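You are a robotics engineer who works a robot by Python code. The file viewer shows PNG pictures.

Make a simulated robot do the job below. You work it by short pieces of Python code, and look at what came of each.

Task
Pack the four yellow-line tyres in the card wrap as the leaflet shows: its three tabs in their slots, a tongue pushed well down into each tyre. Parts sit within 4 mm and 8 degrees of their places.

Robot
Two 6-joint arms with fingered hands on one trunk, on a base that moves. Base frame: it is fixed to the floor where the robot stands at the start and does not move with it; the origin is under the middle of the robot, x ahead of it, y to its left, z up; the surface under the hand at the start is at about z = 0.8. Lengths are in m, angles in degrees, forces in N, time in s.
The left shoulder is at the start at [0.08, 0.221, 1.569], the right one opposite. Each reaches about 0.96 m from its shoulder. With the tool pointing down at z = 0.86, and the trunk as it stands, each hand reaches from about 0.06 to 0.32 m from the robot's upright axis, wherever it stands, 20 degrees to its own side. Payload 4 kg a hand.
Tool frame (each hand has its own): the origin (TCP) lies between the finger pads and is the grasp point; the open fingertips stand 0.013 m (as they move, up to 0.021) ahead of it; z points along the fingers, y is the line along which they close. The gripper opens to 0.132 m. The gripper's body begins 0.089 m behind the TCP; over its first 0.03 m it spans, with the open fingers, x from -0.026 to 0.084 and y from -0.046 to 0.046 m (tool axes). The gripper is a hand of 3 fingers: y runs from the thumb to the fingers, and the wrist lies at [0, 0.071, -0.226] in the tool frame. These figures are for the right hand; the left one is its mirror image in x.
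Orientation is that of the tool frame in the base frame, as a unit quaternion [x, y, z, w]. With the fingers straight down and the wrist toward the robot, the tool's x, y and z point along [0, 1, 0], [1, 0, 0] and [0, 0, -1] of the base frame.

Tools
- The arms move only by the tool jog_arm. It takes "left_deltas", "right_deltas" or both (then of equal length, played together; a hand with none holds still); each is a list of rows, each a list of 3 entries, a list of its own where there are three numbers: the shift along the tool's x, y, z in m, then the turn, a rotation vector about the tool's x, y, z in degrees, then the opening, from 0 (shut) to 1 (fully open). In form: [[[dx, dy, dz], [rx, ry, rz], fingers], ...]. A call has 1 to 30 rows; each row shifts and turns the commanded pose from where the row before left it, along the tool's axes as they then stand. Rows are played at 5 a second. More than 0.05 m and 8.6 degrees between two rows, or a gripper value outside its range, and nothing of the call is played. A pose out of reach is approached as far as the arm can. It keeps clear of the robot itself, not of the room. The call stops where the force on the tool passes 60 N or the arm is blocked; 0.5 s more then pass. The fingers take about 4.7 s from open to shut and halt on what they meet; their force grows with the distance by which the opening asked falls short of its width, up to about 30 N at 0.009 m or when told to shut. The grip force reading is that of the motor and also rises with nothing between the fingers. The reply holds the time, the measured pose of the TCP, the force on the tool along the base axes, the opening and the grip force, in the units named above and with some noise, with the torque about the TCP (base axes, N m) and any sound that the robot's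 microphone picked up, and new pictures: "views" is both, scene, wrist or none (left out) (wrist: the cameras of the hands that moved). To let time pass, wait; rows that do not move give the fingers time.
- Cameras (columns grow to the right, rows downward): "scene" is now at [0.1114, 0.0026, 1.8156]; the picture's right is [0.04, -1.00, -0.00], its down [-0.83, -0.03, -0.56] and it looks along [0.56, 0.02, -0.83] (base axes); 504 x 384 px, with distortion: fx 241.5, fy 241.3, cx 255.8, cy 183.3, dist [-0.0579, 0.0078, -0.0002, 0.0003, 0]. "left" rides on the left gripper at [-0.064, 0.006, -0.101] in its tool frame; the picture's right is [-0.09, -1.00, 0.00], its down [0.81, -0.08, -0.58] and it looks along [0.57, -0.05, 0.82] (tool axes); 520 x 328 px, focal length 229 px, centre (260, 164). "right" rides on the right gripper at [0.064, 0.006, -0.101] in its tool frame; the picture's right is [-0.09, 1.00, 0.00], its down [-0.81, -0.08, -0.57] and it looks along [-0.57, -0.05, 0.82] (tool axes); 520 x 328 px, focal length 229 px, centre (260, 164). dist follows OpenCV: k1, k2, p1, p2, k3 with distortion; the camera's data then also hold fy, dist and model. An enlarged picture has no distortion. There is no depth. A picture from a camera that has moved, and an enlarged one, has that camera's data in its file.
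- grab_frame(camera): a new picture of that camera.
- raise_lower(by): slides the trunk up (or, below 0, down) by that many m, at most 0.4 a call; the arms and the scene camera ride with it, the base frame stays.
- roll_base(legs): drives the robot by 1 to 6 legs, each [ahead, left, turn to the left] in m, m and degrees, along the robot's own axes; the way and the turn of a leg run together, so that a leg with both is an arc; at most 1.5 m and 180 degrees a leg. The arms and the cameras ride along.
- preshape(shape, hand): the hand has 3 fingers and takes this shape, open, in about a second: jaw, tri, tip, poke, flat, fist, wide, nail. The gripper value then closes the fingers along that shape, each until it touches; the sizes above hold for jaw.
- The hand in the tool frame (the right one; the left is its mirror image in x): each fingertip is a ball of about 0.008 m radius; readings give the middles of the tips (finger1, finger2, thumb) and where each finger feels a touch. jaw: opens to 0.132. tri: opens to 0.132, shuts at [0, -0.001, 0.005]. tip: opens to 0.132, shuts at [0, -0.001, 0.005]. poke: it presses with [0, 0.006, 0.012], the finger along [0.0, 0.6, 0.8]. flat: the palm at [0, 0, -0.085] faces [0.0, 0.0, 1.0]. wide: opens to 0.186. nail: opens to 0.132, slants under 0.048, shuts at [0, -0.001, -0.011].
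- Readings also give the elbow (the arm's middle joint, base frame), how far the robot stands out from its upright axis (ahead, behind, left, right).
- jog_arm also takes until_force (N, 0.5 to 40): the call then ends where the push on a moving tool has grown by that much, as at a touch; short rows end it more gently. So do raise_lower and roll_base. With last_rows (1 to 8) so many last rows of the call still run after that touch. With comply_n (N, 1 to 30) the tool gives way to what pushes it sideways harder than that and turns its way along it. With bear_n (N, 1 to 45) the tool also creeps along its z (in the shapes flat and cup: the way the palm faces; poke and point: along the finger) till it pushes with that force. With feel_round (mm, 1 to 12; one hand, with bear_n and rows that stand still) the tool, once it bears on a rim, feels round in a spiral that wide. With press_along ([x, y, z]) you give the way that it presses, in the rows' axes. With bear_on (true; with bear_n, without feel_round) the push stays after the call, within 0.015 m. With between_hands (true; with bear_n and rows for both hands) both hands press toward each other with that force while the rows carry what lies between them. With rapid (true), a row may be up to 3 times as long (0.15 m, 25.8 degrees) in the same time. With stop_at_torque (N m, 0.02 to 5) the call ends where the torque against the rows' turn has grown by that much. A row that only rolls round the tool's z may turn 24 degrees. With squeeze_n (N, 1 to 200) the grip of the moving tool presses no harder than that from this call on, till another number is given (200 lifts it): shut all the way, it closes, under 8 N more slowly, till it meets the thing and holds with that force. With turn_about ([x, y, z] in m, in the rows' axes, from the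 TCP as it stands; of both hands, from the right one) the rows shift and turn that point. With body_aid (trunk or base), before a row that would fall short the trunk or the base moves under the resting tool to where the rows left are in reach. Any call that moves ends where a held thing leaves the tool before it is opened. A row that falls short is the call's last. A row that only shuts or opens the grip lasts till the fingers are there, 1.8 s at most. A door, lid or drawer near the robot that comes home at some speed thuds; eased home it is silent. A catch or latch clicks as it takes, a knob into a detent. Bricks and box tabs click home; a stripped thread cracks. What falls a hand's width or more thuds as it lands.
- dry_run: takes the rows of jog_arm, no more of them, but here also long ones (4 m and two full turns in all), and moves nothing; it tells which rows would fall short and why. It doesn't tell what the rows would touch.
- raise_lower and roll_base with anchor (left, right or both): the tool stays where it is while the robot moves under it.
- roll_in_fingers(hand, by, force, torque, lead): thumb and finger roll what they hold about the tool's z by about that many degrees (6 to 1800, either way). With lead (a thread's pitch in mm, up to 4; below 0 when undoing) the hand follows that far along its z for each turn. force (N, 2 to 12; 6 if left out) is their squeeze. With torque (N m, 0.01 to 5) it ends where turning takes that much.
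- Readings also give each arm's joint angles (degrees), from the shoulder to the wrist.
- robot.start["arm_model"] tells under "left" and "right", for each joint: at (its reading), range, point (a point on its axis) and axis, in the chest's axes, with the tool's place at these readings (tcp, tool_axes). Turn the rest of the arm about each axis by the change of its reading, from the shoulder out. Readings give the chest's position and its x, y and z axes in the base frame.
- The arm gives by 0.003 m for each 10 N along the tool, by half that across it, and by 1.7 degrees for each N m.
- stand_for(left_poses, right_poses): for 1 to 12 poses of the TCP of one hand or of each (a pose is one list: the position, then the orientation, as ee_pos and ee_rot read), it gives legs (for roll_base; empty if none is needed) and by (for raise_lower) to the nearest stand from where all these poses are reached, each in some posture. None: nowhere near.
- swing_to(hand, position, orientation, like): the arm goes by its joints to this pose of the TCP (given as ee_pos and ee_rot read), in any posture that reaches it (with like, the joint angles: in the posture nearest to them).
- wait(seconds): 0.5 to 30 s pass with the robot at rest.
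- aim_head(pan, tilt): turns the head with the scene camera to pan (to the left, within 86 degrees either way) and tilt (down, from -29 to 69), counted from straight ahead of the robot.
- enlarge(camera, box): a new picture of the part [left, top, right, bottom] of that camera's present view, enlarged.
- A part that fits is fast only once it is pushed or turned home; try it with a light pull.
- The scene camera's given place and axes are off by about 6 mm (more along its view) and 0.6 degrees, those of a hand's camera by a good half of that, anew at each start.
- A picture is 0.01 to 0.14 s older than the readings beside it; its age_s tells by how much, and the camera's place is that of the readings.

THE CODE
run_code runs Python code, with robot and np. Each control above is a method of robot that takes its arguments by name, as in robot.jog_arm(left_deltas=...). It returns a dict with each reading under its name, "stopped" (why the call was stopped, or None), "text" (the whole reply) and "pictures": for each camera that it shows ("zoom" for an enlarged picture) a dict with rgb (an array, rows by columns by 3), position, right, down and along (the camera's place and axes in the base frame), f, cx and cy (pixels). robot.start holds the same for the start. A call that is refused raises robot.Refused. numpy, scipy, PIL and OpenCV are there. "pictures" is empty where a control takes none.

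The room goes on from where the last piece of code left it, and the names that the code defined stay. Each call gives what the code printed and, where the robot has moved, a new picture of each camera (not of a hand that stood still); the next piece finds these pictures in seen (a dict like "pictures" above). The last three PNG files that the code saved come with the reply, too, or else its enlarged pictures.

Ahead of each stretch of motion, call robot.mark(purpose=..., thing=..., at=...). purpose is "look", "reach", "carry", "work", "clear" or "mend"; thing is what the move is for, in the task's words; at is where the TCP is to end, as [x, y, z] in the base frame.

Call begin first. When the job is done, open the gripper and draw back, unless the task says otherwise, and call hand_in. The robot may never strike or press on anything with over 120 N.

Request:
begin()

```text
The code runs in /workdir/runs/start0.
time_s: 0.0
left_ee_pos: [0.7274, 0.2198, 1.0388]
left_ee_rot: [0.685, 0.685, 0.175, 0.175]
left_contact_force: [1.1, -0.8, 0.1]
left_ft_torque: [0.04, 0.03, -0.01]
left_finger_gap: 0.1318
left_gripper_force: 0.1
left_shape: jaw
left_fingertips: [[-0.0121, 0.074, 0.005], [0.0119, 0.0744, 0.0057], [-0.0005, -0.075, 0.0049]]
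left_joint angles: [0.0, 36.6, 0.0, 56.8, 0.0, -104.6, 0.0]
left_elbow: [0.334, 0.2218, 1.2892]
right_ee_pos: [0.6358, -0.2777, 0.9963]
right_ee_rot: [0.708, 0.707, -0.001, -0.001]
right_contact_force: [-0.2, -0.2, -0.7]
right_ft_torque: [0.01, -0.02, -0.01]
right_finger_gap: 0.132
right_gripper_force: 0.1
right_shape: jaw
right_fingertips: [[0.0124, 0.0737, 0.0041], [-0.012, 0.0737, 0.0051], [-0.0003, -0.0747, 0.0042]]
right_joint angles: [5.2, 47.3, 0.0, 29.1, -3.7, -116.1, -5.6]
right_elbow: [0.3791, -0.2495, 1.3453]
trunk travel left (down, up): [-0.822, 0.018]
robot x, y, heading: [0.0007, -0.0013, 0.1]
stands out: [0.807, 0.29, 0.292, 0.32]
chest position: [0.0056, -0.0012, 1.5692]
chest axes: [[1.0, 0.0, -0.0038], [0.0, 1.0, 0.0002], [0.0038, -0.0002, 1.0]]
head pan, tilt: [2.2, 55.8]
at 0 s; pictures: scene, right, left
```

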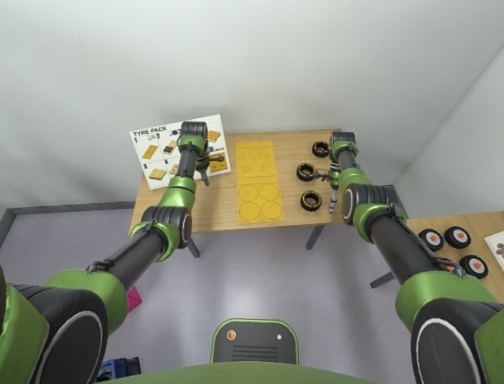

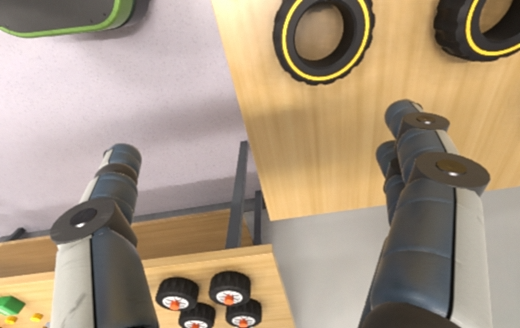

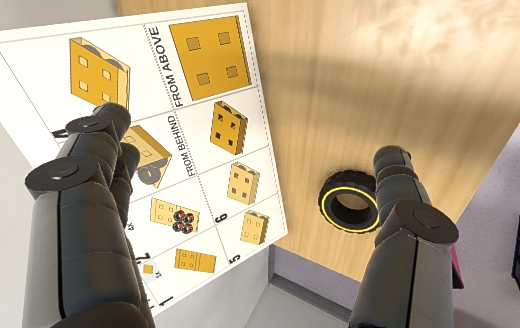

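```python
from PIL import Image
import cv2, json
def save(p,name):
    Image.fromarray(p['rgb']).save(name)
print({k:(v if k not in('pictures','text') else None) for k,v in robot.start.items()})
r=robot.enlarge(camera='scene',box=[120,105,240,195]); save(r['pictures']['zoom'],'a.png'); print(r['text'])
r=robot.enlarge(camera='scene',box=[215,130,345,230]); save(r['pictures']['zoom'],'b.png')
r=robot.enlarge(camera='left',box=[0,0,300,328]); save(r['pictures']['zoom'],'c.png')
print({k:v for k,v in r['pictures']['zoom'].items() if k!='rgb'}, r['pictures']['zoom']['rgb'].shape)
```

```text
{'stopped': None, 'text': None, 'time_s': 0.0, 'left_ee_pos': [0.7274, 0.2198, 1.0388], 'left_ee_rot': [0.685, 0.685, 0.175, 0.175], 'left_contact_force': [1.1, -0.8, 0.1], 'left_ft_torque': [0.04, 0.03, -0.01], 'left_finger_gap': 0.1318, 'left_gripper_force': 0.1, 'left_shape': 'jaw', 'left_fingertips': [[-0.0121, 0.074, 0.005], [0.0119, 0.0744, 0.0057], [-0.0005, -0.075, 0.0049]], 'left_joint angles': [0.0, 36.6, 0.0, 56.8, 0.0, -104.6, 0.0], 'left_elbow': [0.334, 0.2218, 1.2892], 'right_ee_pos': [0.6358, -0.2777, 0.9963], 'right_ee_rot': [0.708, 0.707, -0.001, -0.001], 'right_contact_force': [-0.2, -0.2, -0.7], 'right_ft_torque': [0.01, -0.02, -0.01], 'right_finger_gap': 0.132, 'right_gripper_force': 0.1, 'right_shape': 'jaw', 'right_fingertips': [[0.0124, 0.0737, 0.0041], [-0.012, 0.0737, 0.0051], [-0.0003, -0.0747, 0.0042]], 'right_joint angles': [5.2, 47.3, 0.0, 29.1, -3.7, -116.1, -5.6], 'right_elbow': [0.3791, -0.2495, 1.3453], 'trunk travel left (down, up)': [-0.822, 0.018], 'robot x, y, heading': [0.0007, -0.0013, 0.1], 'stands out': [0.807, 0.29, 0.292, 0.32], 'chest position': [0.0056, -0.0012, 1.5692], 'chest axes': [[1.0, 0.0, -0.0038], [0.0, 1.0, 0.0002], [0.0038, -0.0002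, 1.0]], 'head pan, tilt': [2.2, 55.8], 'pictures': None, 'arm_model': {'left': {'at': [0.0, 36.6, 0.0, 56.78, 0.0, -104.58, 0.0], 'range': [[-107.0, 107.0], [-66.0, 124.0], [0.0, 0.0], [2.0, 147.0], [-164.0, 164.0], [-115.0, 115.0], [-172.0, 172.0]], 'point': [[0.0737, 0.2211, 0.104], [0.0741, 0.2211, 0.0004], [0.1415, 0.2211, -0.0897], [0.3292, 0.221, -0.2771], [0.4408, 0.221, -0.3081], [0.6729, 0.221, -0.2935], [0.6596, 0.221, -0.3622]], 'axis': [[-0.0038, 0.0002, 1.0], [0.0, -1.0, 0.0002], [0.0, 0.0, 0.0], [0.0, -1.0, 0.0002], [-0.998, 0.0, -0.0627], [0.0, -1.0, 0.0001], [0.1905, 0.0001, 0.9817]], 'slides': [False, False, False, False, False, False, False], 'tcp': [0.7205, 0.221, -0.5251], 'tool_axes': [[0.0, 1.0, -0.0001], [0.8745, 0.0001, 0.4851], [0.4851, -0.0001, -0.8745]]}, 'right': {'at': [5.17, 47.3, 0.0, 29.06, -3.69, -116.07, -5.6], 'range': [[-107.0, 107.0], [-66.0, 124.0], [0.0, 0.0], [2.0, 147.0], [-164.0, 164.0], [-115.0, 115.0], [-172.0, 172.0]], 'point': [[0.0737, -0.2206, 0.1041], [0.0741, -0.2206, 0.0005], [0.1567, -0.228, -0.0755], [0.375, -0.2478, -0.2248], [0.4723, -0.2566, -0.2871], [0.6976, -0.277, -0.3411], [0.6529, -0.277, -0.395]], 'axis': [[0.0038, -0.0002, -1.0], [-0.0902, -0.9959, -0.0002], [0.0, 0.0, 0.0], [-0.0902, -0.9959, -0.0002], [0.9687, -0.0876, -0.2322], [-0.0751, -0.9952, 0.0624], [-0.6381, -0.0001, -0.7699]], 'slides': [False, False, False, False, False, False, False], 'tcp': [0.6282, -0.277, -0.5672], 'tool_axes': [[0.0, 1.0, -0.0002], [1.0, 0.0, 0.0061], [0.0061, -0.0002, -1.0]]}}}
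4.08 times; it has an f, cx and cy of its own
{'position': array([0.6849, 0.1571, 1.1316]), 'right': array([-0.8737, -0.0924, -0.4776]), 'down': array([-0.3419,  0.8152,  0.4676]), 'along': array([ 0.3461,  0.5718, -0.7438]), 'f': 229.0, 'cx': 260.0, 'cy': 164.0, 'age_s': 0.038} (328, 520, 3)
at 0 s; pictures: a.png, b.png, c.png
```

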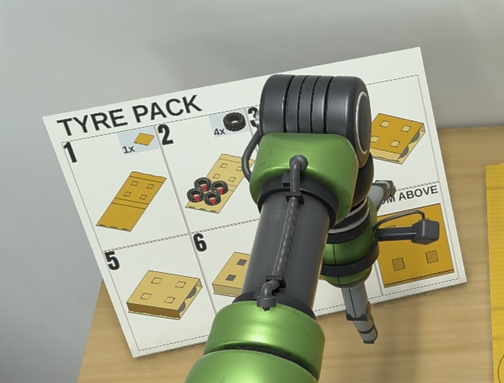

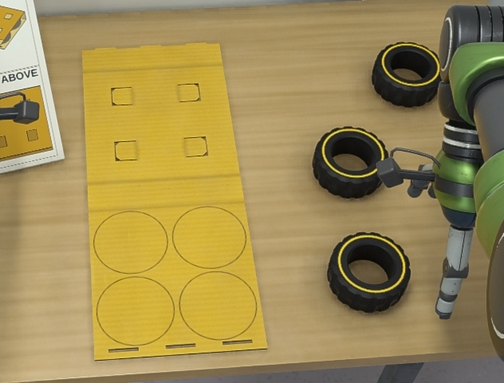

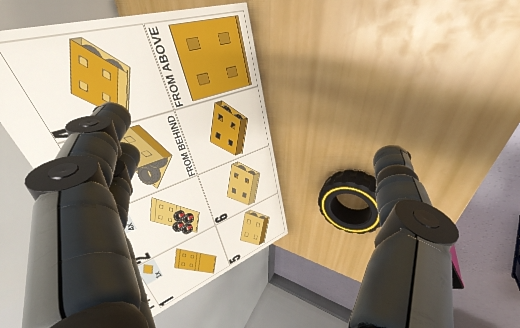

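```python
def zoom(cam,box,name=None,rot=0,scale=1):
    r=robot.enlarge(camera=cam,box=box); p=r['pictures']['zoom']
    if name:
        im=Image.fromarray(p['rgb'])
        if rot: im=im.rotate(rot,expand=True,resample=Image.BICUBIC)
        if scale!=1: im=im.resize((int(im.width*scale),int(im.height*scale)),Image.LANCZOS)
        im.save(name)
    return p
def mosaic(ps,name,cols=2,rot=0):
    ims=[Image.fromarray(p['rgb']) if isinstance(p,dict) else p for p in ps]
    if rot: ims=[im.rotate(rot,expand=True) for im in ims]
    w=max(i.width for i in ims);h=max(i.height for i in ims)
    rows=(len(ims)+cols-1)//cols
    M=Image.new('RGB',(w*cols,h*rows))
    for i,im in enumerate(ims): M.paste(im,((i%cols)*w,(i//cols)*h))
    M.save(name)
def bx(u,v,w,asp=328/520): return [u-w/2,v-w*asp/2,u+w/2,v+w*asp/2]
ps=[zoom('left',bx(*a)) for a in [(100,72,130),(140,155,125),(175,215,90),(195,260,87),(252,228,87),(243,183,87),(230,127,100),(208,58,160)]]
mosaic(ps[:4],'a.png',4,-90); mosaic(ps[4:],'b.png',4,-90)
```

```text
at 0 s; pictures: a.png, b.png
```

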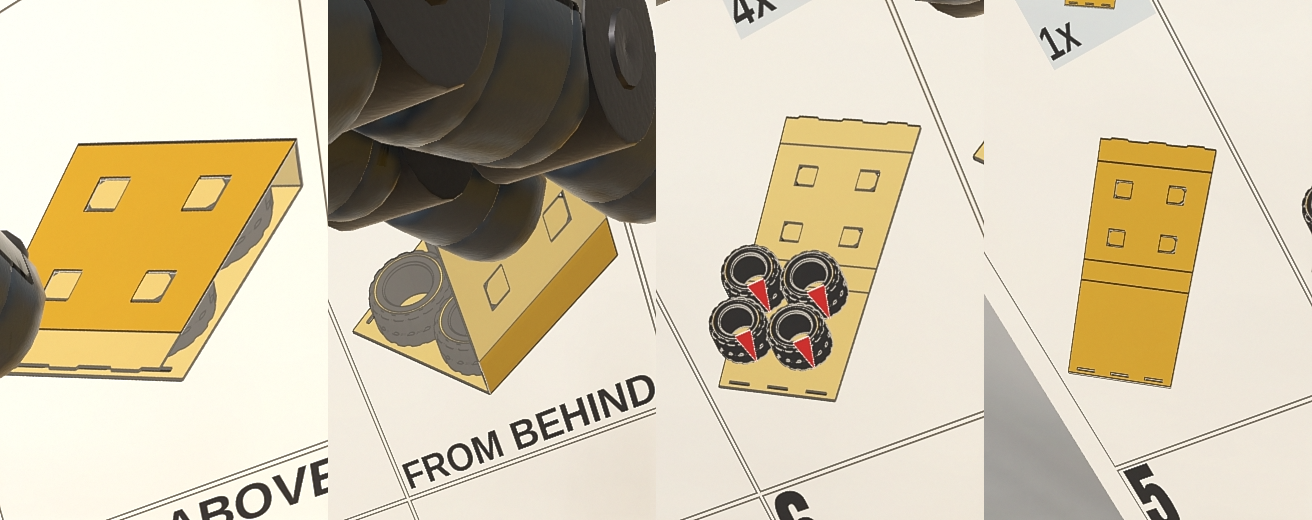

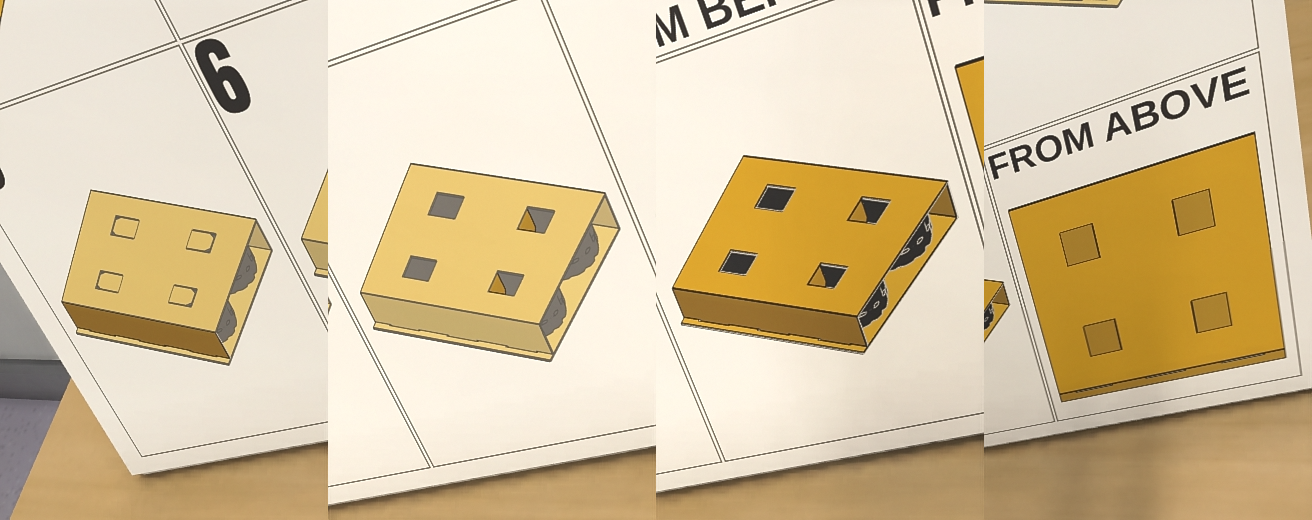

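```python
SA=384/504
Z={}
Z['floor']=zoom('scene',bx(261,201,84,SA),'a.png',scale=2)
Z['lid']=zoom('scene',bx(256,162,84,SA),'b.png',scale=2)
Z['tyres']=zoom('scene',bx(312,178,104,SA),'c.png',scale=2)
for k,p in Z.items(): print(k,{a:b for a,b in p.items() if a!='rgb'})
```

```text
floor {'position': array([0.1114, 0.0026, 1.8156]), 'right': array([ 3.900e-02, -9.992e-01, -3.000e-04]), 'down': array([-0.8284, -0.0321, -0.5593]), 'along': array([ 0.5588,  0.0221, -0.829 ]), 'f': 1436.2, 'cx': 220.7, 'cy': 85.4, 'age_s': 0.047}
lid {'position': array([0.1114, 0.0026, 1.8156]), 'right': array([ 3.900e-02, -9.992e-01, -3.000e-04]), 'down': array([-0.8284, -0.0321, -0.5593]), 'along': array([ 0.5588,  0.0221, -0.829 ]), 'f': 1436.2, 'cx': 250.8, 'cy': 318.7, 'age_s': 0.047}
tyres {'position': array([0.1114, 0.0026, 1.8156]), 'right': array([ 3.900e-02, -9.992e-01, -3.000e-04]), 'down': array([-0.8284, -0.0321, -0.5593]), 'along': array([ 0.5588,  0.0221, -0.829 ]), 'f': 1151.0, 'cx': -19.2, 'cy': 216.9, 'age_s': 0.047}
at 0 s; pictures: a.png, b.png, c.png
```

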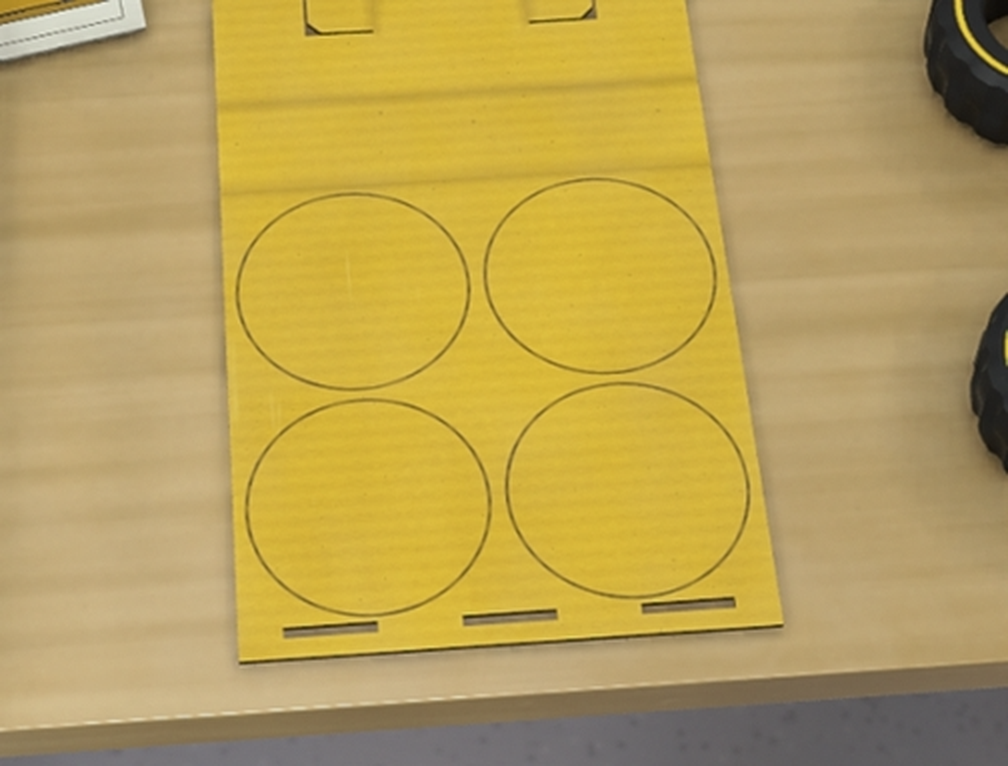

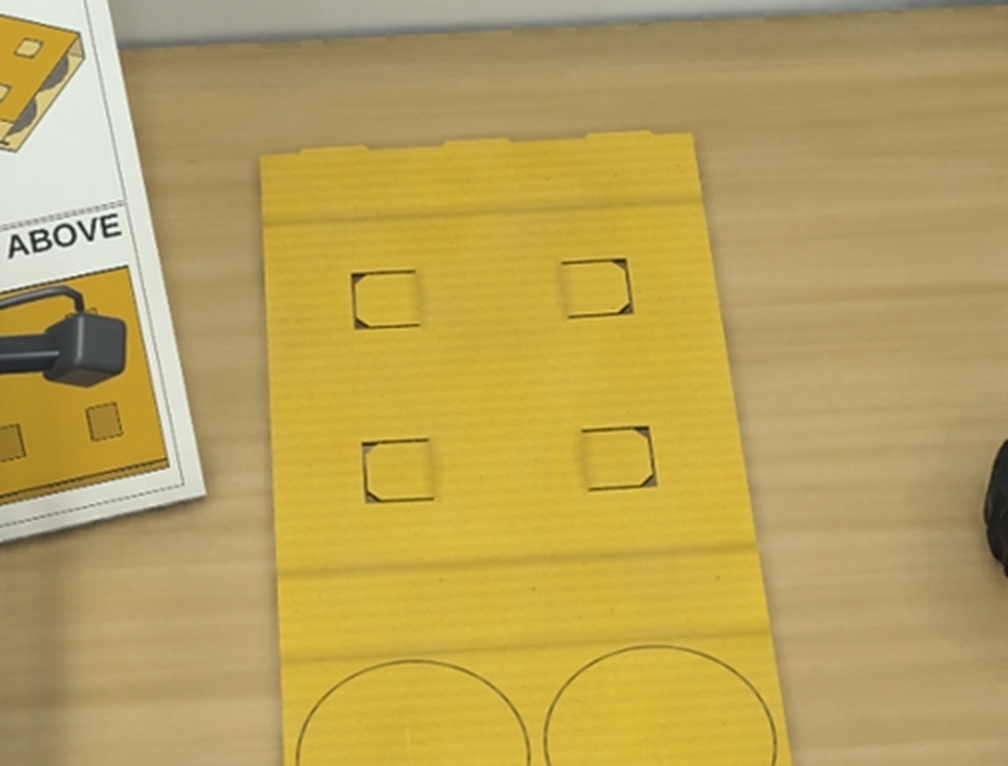

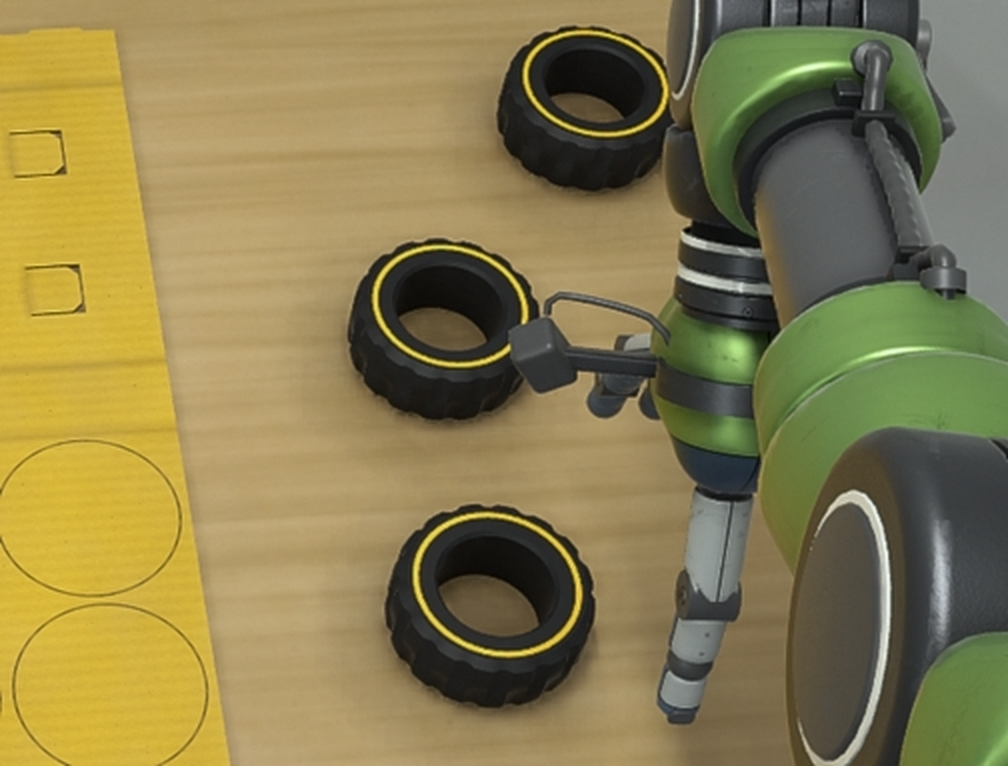

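```python
from scipy.spatial.transform import Rotation as R
from scipy.optimize import least_squares
np.set_printoptions(precision=4,suppress=True,linewidth=160)
def ray(p,u,v):
    d=np.array(p['along'])+np.array(p['right'])*(u-p['cx'])/p['f']+np.array(p['down'])*(v-p['cy'])/p['f']
    return d/np.linalg.norm(d)
def bp(p,u,v,z):
    d=ray(p,u,v); o=np.array(p['position']); return o+d*(z-o[2])/d[2]
def proj(p,X):
    X=np.atleast_2d(X)-np.array(p['position'])
    a=X@np.array(p['along'])
    return np.stack([p['cx']+p['f']*(X@np.array(p['right']))/a,p['cy']+p['f']*(X@np.array(p['down']))/a],-1)
z=0.803
F=Z['floor'];L=Z['lid']
for n,(u,v) in dict(nl=(239,661),nr=(783,624),s1a=(283,633),s1b=(378,627),s2a=(463,620),s2b=(557,614),s3a=(642,608),s3b=(735,602),c1l=(220,194),c1r=(711,164),c2l=(216,108),c2r=(698,80),rFL=(353,290),rFR=(600,275),rNL=(368,506),rNR=(627,489),te0=(0,730),te1=(1008,658)).items():
    print(n,bp(F,u/2,v/2,z))
for n,(u,v) in dict(fl=(260,155),fr=(693,133),c3l=(263,224),c3r=(703,200),t1a=(302,149),t1b=(365,146),t2a=(445,141),t2b=(507,138),t3a=(588,133),t3b=(650,130),g1a=(352,273),g1b=(419,325),g2a=(562,262),g2b=(633,314),g3a=(362,442),g3b=(434,498),g4a=(582,431),g4b=(657,486),tb0=(130,48),tb1=(1000,5),leaf=(206,495)).items():
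    print(n,bp(L,u/2,v/2,z))
Z['lt']=zoom('left',bx(350,203,130),'a.png',scale=2)
Z['rt']=zoom('right',[255,0,395,88],'b.png',scale=2)
Z['ls']=zoom('scene',[120,150,240,241],'c.png',scale=2)
```

```text
nl [0.5656 0.0979 0.803 ]
nr [ 0.5891 -0.1098  0.803 ]
s1a [0.5779 0.082  0.803 ]
s1b [0.5818 0.0457 0.803 ]
s2a [0.586  0.0132 0.803 ]
s2b [ 0.5899 -0.0229  0.803 ]
s3a [ 0.5937 -0.0556  0.803 ]
s3b [ 0.5977 -0.0915  0.803 ]
c1l [0.7785 0.1227 0.803 ]
c1r [ 0.8019 -0.085   0.803 ]
c2l [0.8229 0.1281 0.803 ]
c2r [ 0.8458 -0.08    0.803 ]
rFL [0.7331 0.0638 0.803 ]
rFR [ 0.7444 -0.0382  0.803 ]
rNL [0.6336 0.0523 0.803 ]
rNR [ 0.645  -0.0497  0.803 ]
te0 [0.5341 0.1855 0.803 ]
te1 [ 0.5783 -0.1952  0.803 ]
fl [1.0683 0.1563 0.803 ]
fr [ 1.0908 -0.0512  0.803 ]
c3l [1.0243 0.151  0.803 ]
c3r [ 1.0475 -0.056   0.803 ]
t1a [1.073  0.1364 0.803 ]
t1b [1.0762 0.1063 0.803 ]
t2a [1.0809 0.0681 0.803 ]
t2b [1.0841 0.0383 0.803 ]
t3a [ 1.0889 -0.0006  0.803 ]
t3b [ 1.092  -0.0305  0.803 ]
g1a [0.9955 0.1071 0.803 ]
g1b [0.9653 0.0742 0.803 ]
g2a [1.0061 0.0097 0.803 ]
g2b [ 0.9757 -0.0238  0.803 ]
g3a [0.8965 0.0959 0.803 ]
g3b [0.8667 0.0622 0.803 ]
g4a [ 0.9065 -0.002   0.803 ]
g4b [ 0.8771 -0.0357  0.803 ]
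tb0 [1.1375 0.2265 0.803 ]
tb1 [ 1.1843 -0.2043  0.803 ]
leaf [0.8644 0.1625 0.803 ]
at 0 s; pictures: a.png, b.png, c.png
```

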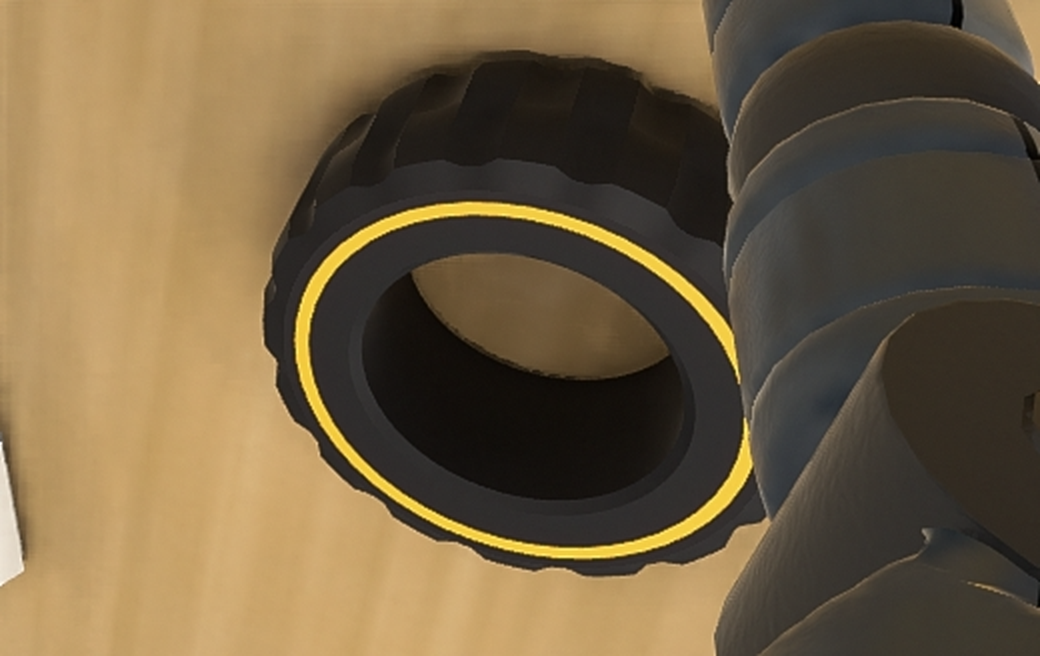

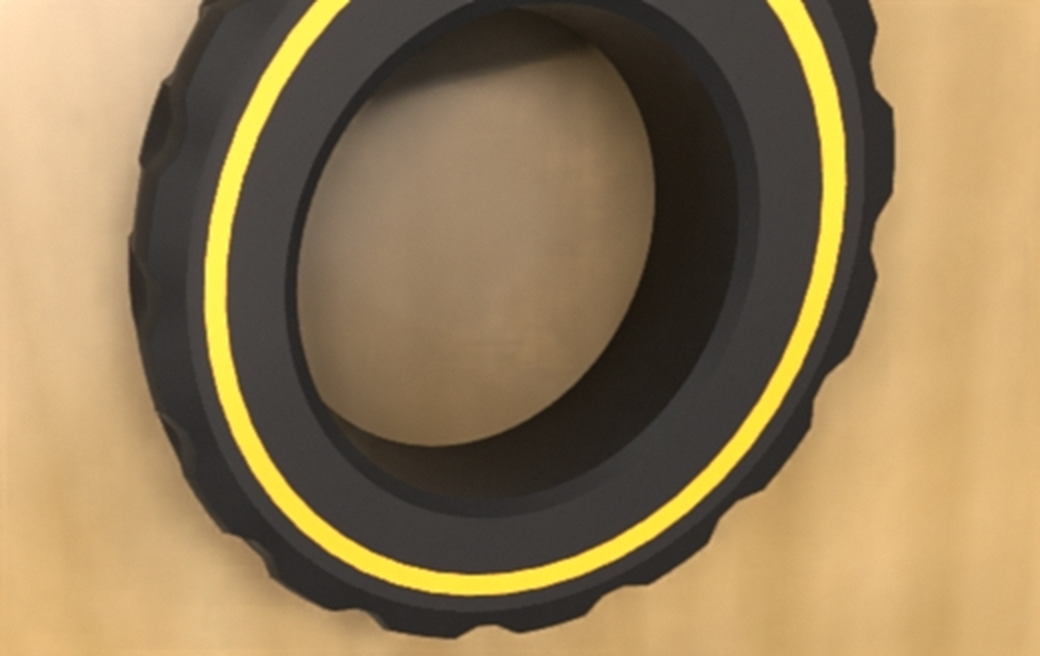

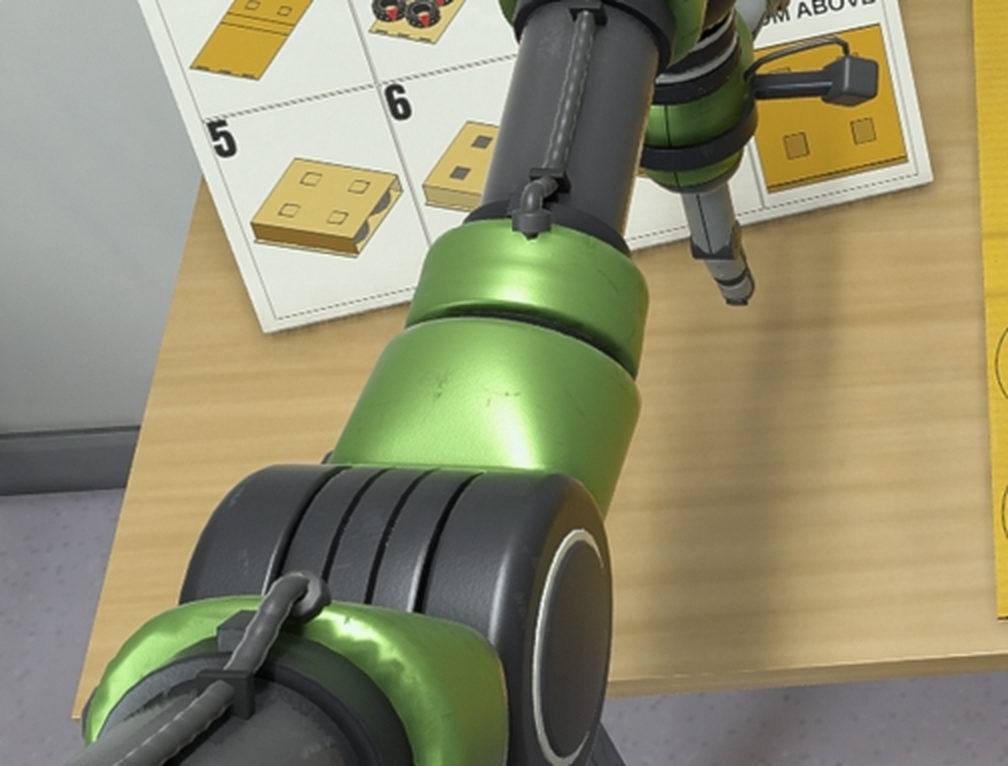

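```python
def yellow_pts(p,hmin=20,hmax=35,smin=130,vmin=150):
    hsv=cv2.cvtColor(p['rgb'],cv2.COLOR_RGB2HSV)
    m=(hsv[...,0]>=hmin)&(hsv[...,0]<=hmax)&(hsv[...,1]>=smin)&(hsv[...,2]>=vmin)
    dark=(hsv[...,2]<90).astype(np.uint8)
    k=max(5,int(p['f']*0.006/np.linalg.norm(np.array(p['position'])[2]-0.84))|1)
    cl=cv2.morphologyEx(dark,cv2.MORPH_CLOSE,np.ones((k+2,k+2),np.uint8))
    m&=cl>0
    v,u=np.nonzero(m); return np.stack([u,v],1).astype(float)
def bpn(p,uv,z):
    d=np.array(p['along'])[None]+np.outer((uv[:,0]-p['cx'])/p['f'],p['right'])+np.outer((uv[:,1]-p['cy'])/p['f'],p['down'])
    o=np.array(p['position']); return o+d*((z-o[2])/d[:,2])[:,None]
def fit_ring(p,c0,z,r0=0.037,tol=0.02):
    P=bpn(p,yellow_pts(p),z)[:,:2]
    c=np.array(c0[:2],float);r=r0
    for t in (tol,0.008,0.004):
        Q=P[np.abs(np.linalg.norm(P-c,axis=1)-r)<t]
        if len(Q)<10: return None
        s=least_squares(lambda x:np.linalg.norm(Q-x[:2],axis=1)-x[2],[*c,r],loss='soft_l1',f_scale=0.001)
        c=s.x[:2];r=s.x[2]
    return np.array([*c,r,len(Q)])
T=Z['tyres']
S0=robot.start['pictures']
for z in (0.82,0.83,0.84,0.85):
    print(z)
    for uv in [(497,585),(450,305),(595,83)]:
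        c=bp(T,uv[0]/2,uv[1]/2,z); print(' scene',fit_ring(T,c,z),' right',fit_ring(S0['right'],c,z))
    c=bp(T,497/2,585/2,z); print(' rz',fit_ring(Z['rt'],c,z))
    c=bp(Z['lt'],260,190,z); print(' left',fit_ring(Z['lt'],c,z))
def tri(obs):
    A=np.zeros((3,3));b=np.zeros(3)
    for p,u,v in obs:
        d=ray(p,u,v);M=np.eye(3)-np.outer(d,d);A+=M;b+=M@np.array(p['position'])
    X=np.linalg.solve(A,b)
    return X,[np.linalg.norm(np.cross(X-p['position'],ray(p,u,v))) for p,u,v in obs]
print('leaflet corners',tri([(Z['ls'],265/2,333/2),(S0['left'],288,233)]),tri([(Z['ls'],932/2,182/2),(S0['left'],246.5,2.5)]))
```

```text
0.82
 scene [  0.7034  -0.2414   0.0403 612.    ]  right [  0.7085  -0.2472   0.0435 758.    ]
 scene [  0.8777  -0.2316   0.0402 415.    ]  right [  0.8966  -0.2382   0.0431 460.    ]
 scene [  1.0438  -0.329    0.0401 368.    ]  right None
 rz [   0.7089   -0.2477    0.0435 8853.    ]
 left [   0.6614    0.4185    0.0431 3693.    ]
0.83
 scene [  0.6975  -0.2389   0.0399 612.    ]  right [  0.7062  -0.2459   0.0419 758.    ]
 scene [  0.87    -0.2293   0.0398 415.    ]  right [  0.8875  -0.2372   0.0415 460.    ]
 scene [  1.0344  -0.3257   0.0397 368.    ]  right None
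 rz [   0.7066   -0.2464    0.0419 8853.    ]
 left [   0.6622    0.4101    0.0417 3693.    ]
0.84
 scene [  0.6915  -0.2365   0.0395 612.    ]  right [  0.7039  -0.2447   0.0403 758.    ]
 scene [  0.8623  -0.2269   0.0394 415.    ]  right [  0.8784  -0.2363   0.04   460.    ]
 scene [  1.025   -0.3224   0.0393 368.    ]  right None
 rz [   0.7042   -0.2451    0.0403 8853.    ]
 left [   0.6629    0.4017    0.0404 3693.    ]
0.85
 scene [  0.6856  -0.234    0.0391 612.    ]  right [  0.7015  -0.2434   0.0388 758.    ]
 scene [  0.8546  -0.2246   0.039  415.    ]  right [  0.8693  -0.2353   0.0384 460.    ]
 scene [  1.0157  -0.319    0.0389 368.    ]  right None
 rz [   0.7019   -0.2438    0.0388 8853.    ]
 left [   0.6637    0.3933    0.039  3693.    ]
leaflet corners (array([0.751 , 0.5701, 0.7868]), [np.float64(0.006204051601311519), np.float64(0.006204051601311806)]) (array([0.8944, 0.1632, 0.7747]), [np.float64(0.009062071784307664), np.float64(0.009062071784307726)])
at 0 s; pictures: none, as the robot has not moved
```

```python
a=zoom('right',bx(120,175,110)); b=zoom('right',bx(405,135,130)); c=zoom('left',bx(395,170,110)); d=zoom('left',bx(115,135,130))
mosaic([a,b,c,d],'a.png',2)
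def tips_world(r,h):
    Rm=R.from_quat(r[h+'_ee_rot']).as_matrix()
    return np.array(r[h+'_ee_pos'])+np.array(r[h+'_fingertips'])@Rm.T
def draw(p,pts,rad=None,scale=2,col=(255,0,0)):
    im=cv2.resize(p['rgb'],None,fx=scale,fy=scale,interpolation=cv2.INTER_CUBIC)
    for X,(u,v) in zip(np.atleast_2d(pts),proj(p,pts)):
        dist=(X-p['position'])@p['along']
        if dist<=0: continue
        c=(int(u*scale),int(v*scale))
        cv2.circle(im,c,2,col,-1)
        if rad: cv2.circle(im,c,int(rad*p['f']/dist*scale),col,1)
    return Image.fromarray(im)
st=robot.start
Z['rh']=zoom('scene',bx(332,195,84,SA)); Z['lh']=zoom('scene',bx(208,167,84,SA))
draw(Z['rh'],tips_world(st,'right'),0.008).save('b.png'); draw(Z['lh'],tips_world(st,'left'),0.008).save('c.png')
S=S0['scene']; print({k:v for k,v in S.items() if k!='rgb'})
for zz in (0.2,0.3,0.4): print(bp(S,255,319,zz),bp(S,212,345,zz))
print(bp(S,195,257,0),bp(S,309,249,0))
```

```text
{'position': array([0.1114, 0.0026, 1.8156]), 'right': array([ 0.039 , -0.9992, -0.0003]), 'down': array([-0.8284, -0.0321, -0.5593]), 'along': array([ 0.5588,  0.0221, -0.829 ]), 'f': 241.5, 'cx': 255.8, 'cy': 183.3, 'fy': 241.3, 'dist': array([-0.0579,  0.0078, -0.0002,  0.0003,  0.    ]), 'model': 'radial', 'age_s': 0.047}
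[0.2431 0.013  0.2   ] [0.1075 0.2467 0.2   ]
[0.2349 0.0124 0.3   ] [0.1077 0.2316 0.3   ]
[0.2268 0.0117 0.4   ] [0.1079 0.2165 0.4   ]
[0.6493 0.4819 0.    ] [ 0.7443 -0.38    0.    ]
at 0 s; pictures: a.png, b.png, c.png
```

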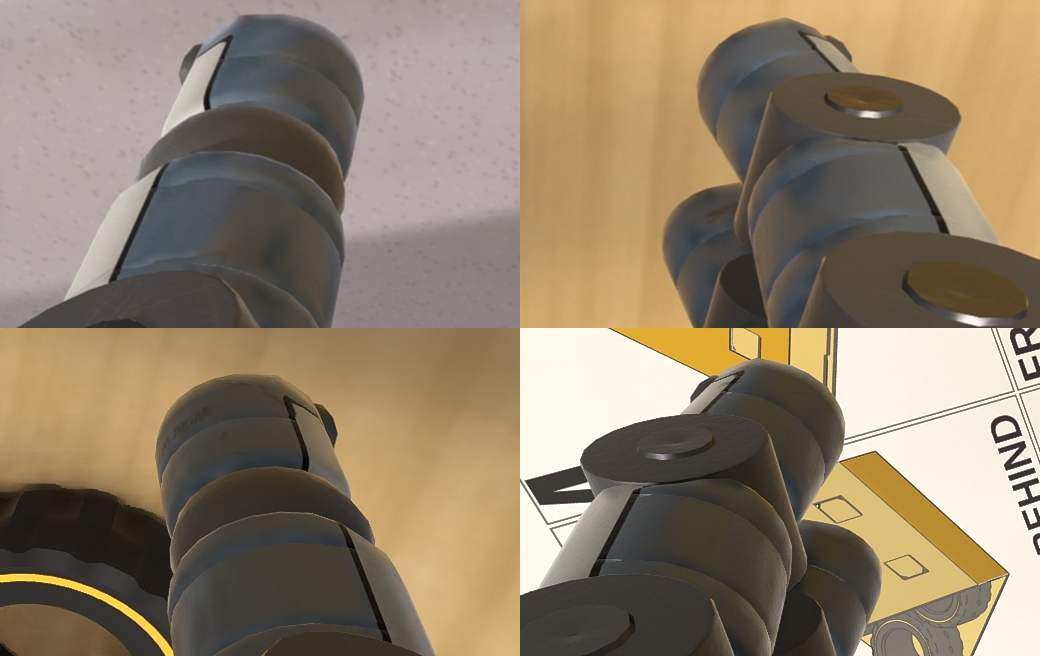

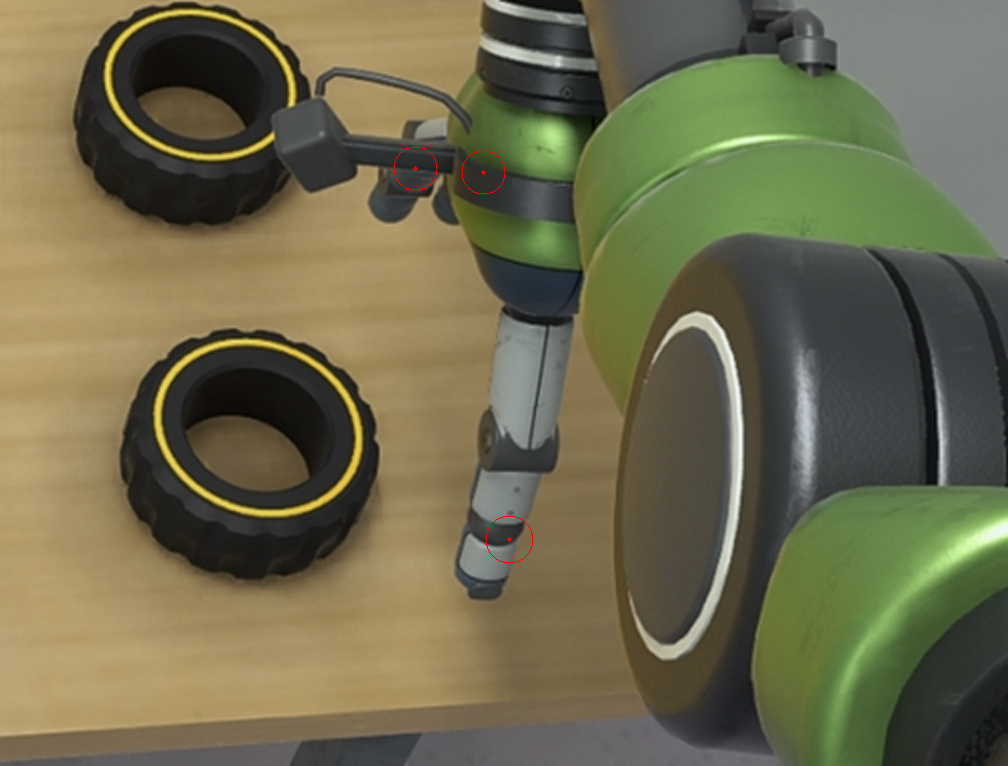

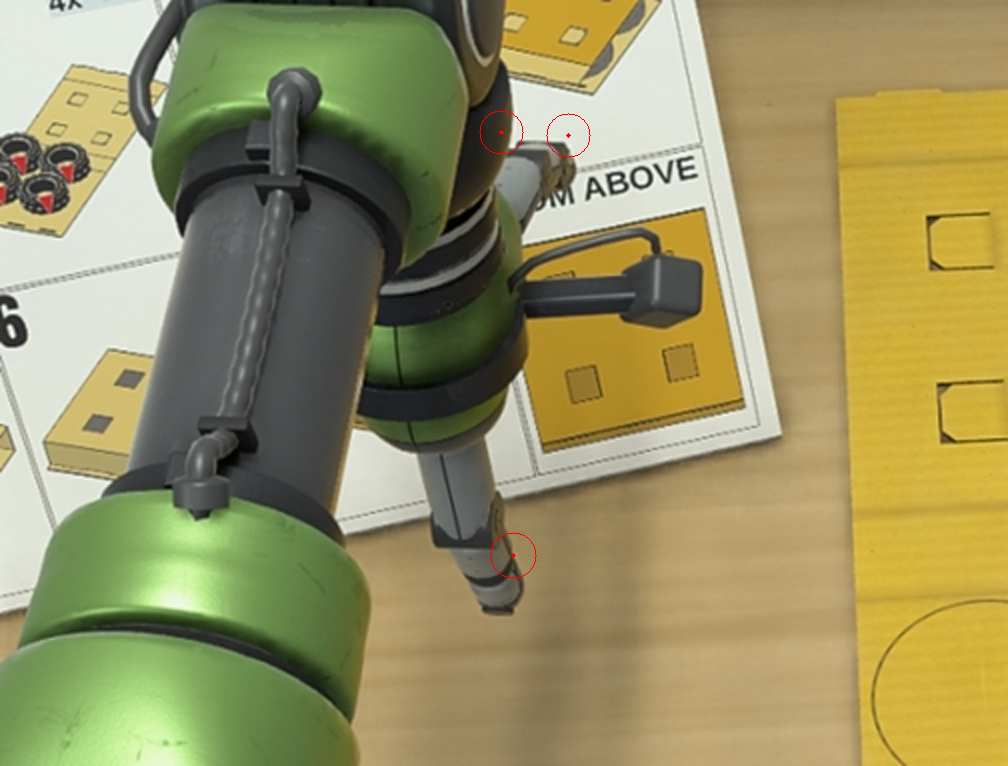

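```python
CAL={'scene':np.zeros(6),'left':np.zeros(6),'right':np.zeros(6)}
def corr(p,cam,c=None):
    c=CAL[cam] if c is None else c
    M=np.stack([p['right'],p['down'],p['along']],1)
    M2=M@R.from_rotvec(c[:3]).as_matrix()
    q=dict(p); q['right'],q['down'],q['along']=M2.T; q['position']=np.array(p['position'])+M@c[3:]
    return q
# fingertips in hand cams
mosaic([draw(a,tips_world(st,'right'),0.008,1),draw(b,tips_world(st,'right'),0.008,1),draw(c,tips_world(st,'left'),0.008,1),draw(d,tips_world(st,'left'),0.008,1)],'a.png',2)
AM=st['arm_model']
def fk(h,q):
    m=AM[h]; Rm=np.eye(3); t=np.zeros(3); pts=[]
    for i in range(7):
        p=np.array(m['point'][i]); pts.append(Rm@p+t)
        ax=np.array(m['axis'][i])
        if not ax.any(): continue
        Ri=R.from_rotvec(ax/np.linalg.norm(ax)*np.radians(q[i]-m['at'][i])).as_matrix()
        t=Rm@(p-Ri@p)+t; Rm=Rm@Ri
    return Rm@np.array(m['tcp'])+t, Rm@np.array(m['tool_axes']).T, pts
IDX=[0,1,3,4,5,6]
def ik(h,P,Rt,base,q0=None,lim=True):
    bx_,by_,hd,cz=base
    Rb=R.from_euler('z',hd,degrees=True).as_matrix()@R.from_euler('y',0.0038).as_matrix()
    o=np.array([bx_,by_,cz])+Rb@np.array([0.005,0,0])
    Pc=Rb.T@(np.array(P)-o); Rc=Rb.T@Rt
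    rg=np.array(AM[h]['range'])[IDX]
    def f(x):
        q=np.zeros(7);q[IDX]=x
        p,Rm,_=fk(h,q)
        return np.r_[(p-Pc)*5,R.from_matrix(Rm@Rc.T).as_rotvec()]
    x0=np.clip(np.array(AM[h]['at'] if q0 is None else q0)[IDX],rg[:,0]+.1,rg[:,1]-.1)
    s=least_squares(f,x0,bounds=(rg[:,0],rg[:,1]) if lim else (-np.inf,np.inf),max_nfev=60,x_scale=50)
    q=np.zeros(7);q[IDX]=s.x
    return q,np.linalg.norm(s.fun)
RD=np.array([[0,1,0],[1,0,0],[0,0,-1.]]).T
def Rz(a): return R.from_euler('z',a,degrees=True).as_matrix()
def Ry(a): return R.from_euler('y',a,degrees=True).as_matrix()
def Rx(a): return R.from_euler('x',a,degrees=True).as_matrix()
def ori(yaw=0,pitch=0): return Rz(yaw)@Ry(-pitch)@RD   # pitch>0: fingers swing forward/up
print(ik('right',st['right_ee_pos'],ori(),(0,0,0,1.569)))
for base in [(0.25,0,6.5,1.569),(0.25,0,6.5,1.45),(0.33,0,6.5,1.5),(0.33,0,6.5,1.4),(0.4,0,6.5,1.45),(0.4,0,6.5,1.35)]:
    print(base)
    for n,P,Rt in [('far def',(1.085,0.0,0.805),ori(6.5)),('far flip',(1.085,0.0,0.805),ori(186.5)),('T3 -45',(1.04,-0.33,0.825),ori(-40)),('T3 50',(1.04,-0.33,0.825),ori(51)),('T3 90',(1.04,-0.33,0.825),ori(90)),('T3 -90',(1.04,-0.33,0.825),ori(-90)),('NR 50',(0.657,-0.058,0.825),ori(51))]:
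        best=min([ik('right',P,Rt,base,q0) for q0 in ([10,50,0,30,0,-90,0],[10,50,0,30,30,-50,150],[10,50,0,30,-30,-50,-150])],key=lambda a:round(a[1],3))
        print('  ',n,best[0].round(0),round(best[1],3))
```

```text
(array([   5.1941,   51.6868,    0.    ,   19.816 ,   -3.5759, -111.3531,   -5.2982]), np.float64(1.6148123262776948e-10))
(0.25, 0, 6.5, 1.569)
   far def [ -9.  47.   0.  12.   6. -66.   6.] 0.979
   far flip [-10.  43.   0.  12. 109.   5.  79.] 0.693
   T3 -45 [ 18.  46.   0.  12.  18. -70.  20.] 0.71
   T3 50 [ 13.  45.   0.  12. -34. -62. -39.] 0.653
   T3 90 [ 12.  44.   0.  12. -52. -46. -61.] 0.549
   T3 -90 [ 20.  45.   0.  12.  44. -55.  50.] 0.604
   NR 50 [ -24.    9.    0.   60.  -13. -107.  -20.] 0.0
(0.25, 0, 6.5, 1.45)
   far def [ -9.  54.   0.  12.   6. -78.   7.] 0.721
   far flip [ -10.   50.    0.   12.  -24.  -14. -148.] 0.363
   T3 -45 [ 19.  54.   0.  12.  17. -84.  23.] 0.462
   T3 50 [ 12.  54.   0.  12. -33. -75. -45.] 0.395
   T3 90 [ 11.  52.   0.  12. -46. -58. -72.] 0.27
   T3 -90 [  21.   53.    0.   12. -140.   68. -122.] 0.336
   NR 50 [ -25.   47.    0.    2.  -13. -109.  -17.] 0.495
(0.33, 0, 6.5, 1.5)
   far def [-11.  49.   0.  12.   7. -79.   8.] 0.58
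   far flip [ -12.   45.    0.   12.  -32.  -14. -139.] 0.225
   T3 -45 [ 20.  49.   0.  12.  16. -85.  21.] 0.324
   T3 50 [ 13.  48.   0.  12. -33. -76. -44.] 0.254
   T3 90 [ 12.  47.   0.  12. -46. -59. -70.] 0.13
   T3 -90 [ 23.  48.   0.  12.  40. -70.  55.] 0.204
   NR 50 [ -30.   -9.    0.   92.  -10. -115.  -16.] 0.134
(0.33, 0, 6.5, 1.4)
   far def [-10.  57.   0.  12.   7. -92.   9.] 0.395
   far flip [ -13.   48.    0.   23.  -15.  -33. -157.] 0.0
   T3 -45 [ 20.  57.   0.  12.  17. -99.  24.] 0.146
   T3 50 [ 12.  56.   0.  12. -32. -89. -50.] 0.069
   T3 90 [ 11.  42.   0.  39. -41. -80. -87.] 0.0
   T3 -90 [ 24.  55.   0.  12.  38. -83.  62.] 0.015
   NR 50 [-30. -19.   0. 115. 164. 115. 157.] 0.381
(0.4, 0, 6.5, 1.45)
   far def [-12.  52.   0.  12.   8. -91.  10.] 0.283
   far flip [ -15.   31.    0.   45.  -16.  -38. -156.] 0.0
   T3 -45 [ 22.  51.   0.  12.  16. -99.  22.] 0.036
   T3 50 [ 13.  39.   0.  34. -33. -96. -54.] 0.0
   T3 90 [ 12.  27.   0.  55. -40. -81. -89.] 0.0
   T3 -90 [ 26.  35.   0.  43.  37. -92.  67.] 0.0
   NR 50 [-39. -22.   0. 110. 164. 115. 164.] 0.354
(0.4, 0, 6.5, 1.35)
   far def [ -12.   59.    0.   12.    8. -105.   12.] 0.12
   far flip [ -15.   27.    0.   68.  -11.  -57. -162.] 0.0
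   T3 -45 [  22.   63.    0.    2.   16. -107.   23.] 0.116
   T3 50 [  13.   34.    0.   61.  -36. -114.  -67.] 0.0
   T3 90 [  12.   25.    0.   75.  -40.  -94. -100.] 0.0
   T3 -90 [  26.   31.    0.   66.   39. -108.   79.] 0.0
   NR 50 [107. -66.   0. 123.  30. -45. 172.] 1.006
at 0 s; pictures: a.png
```

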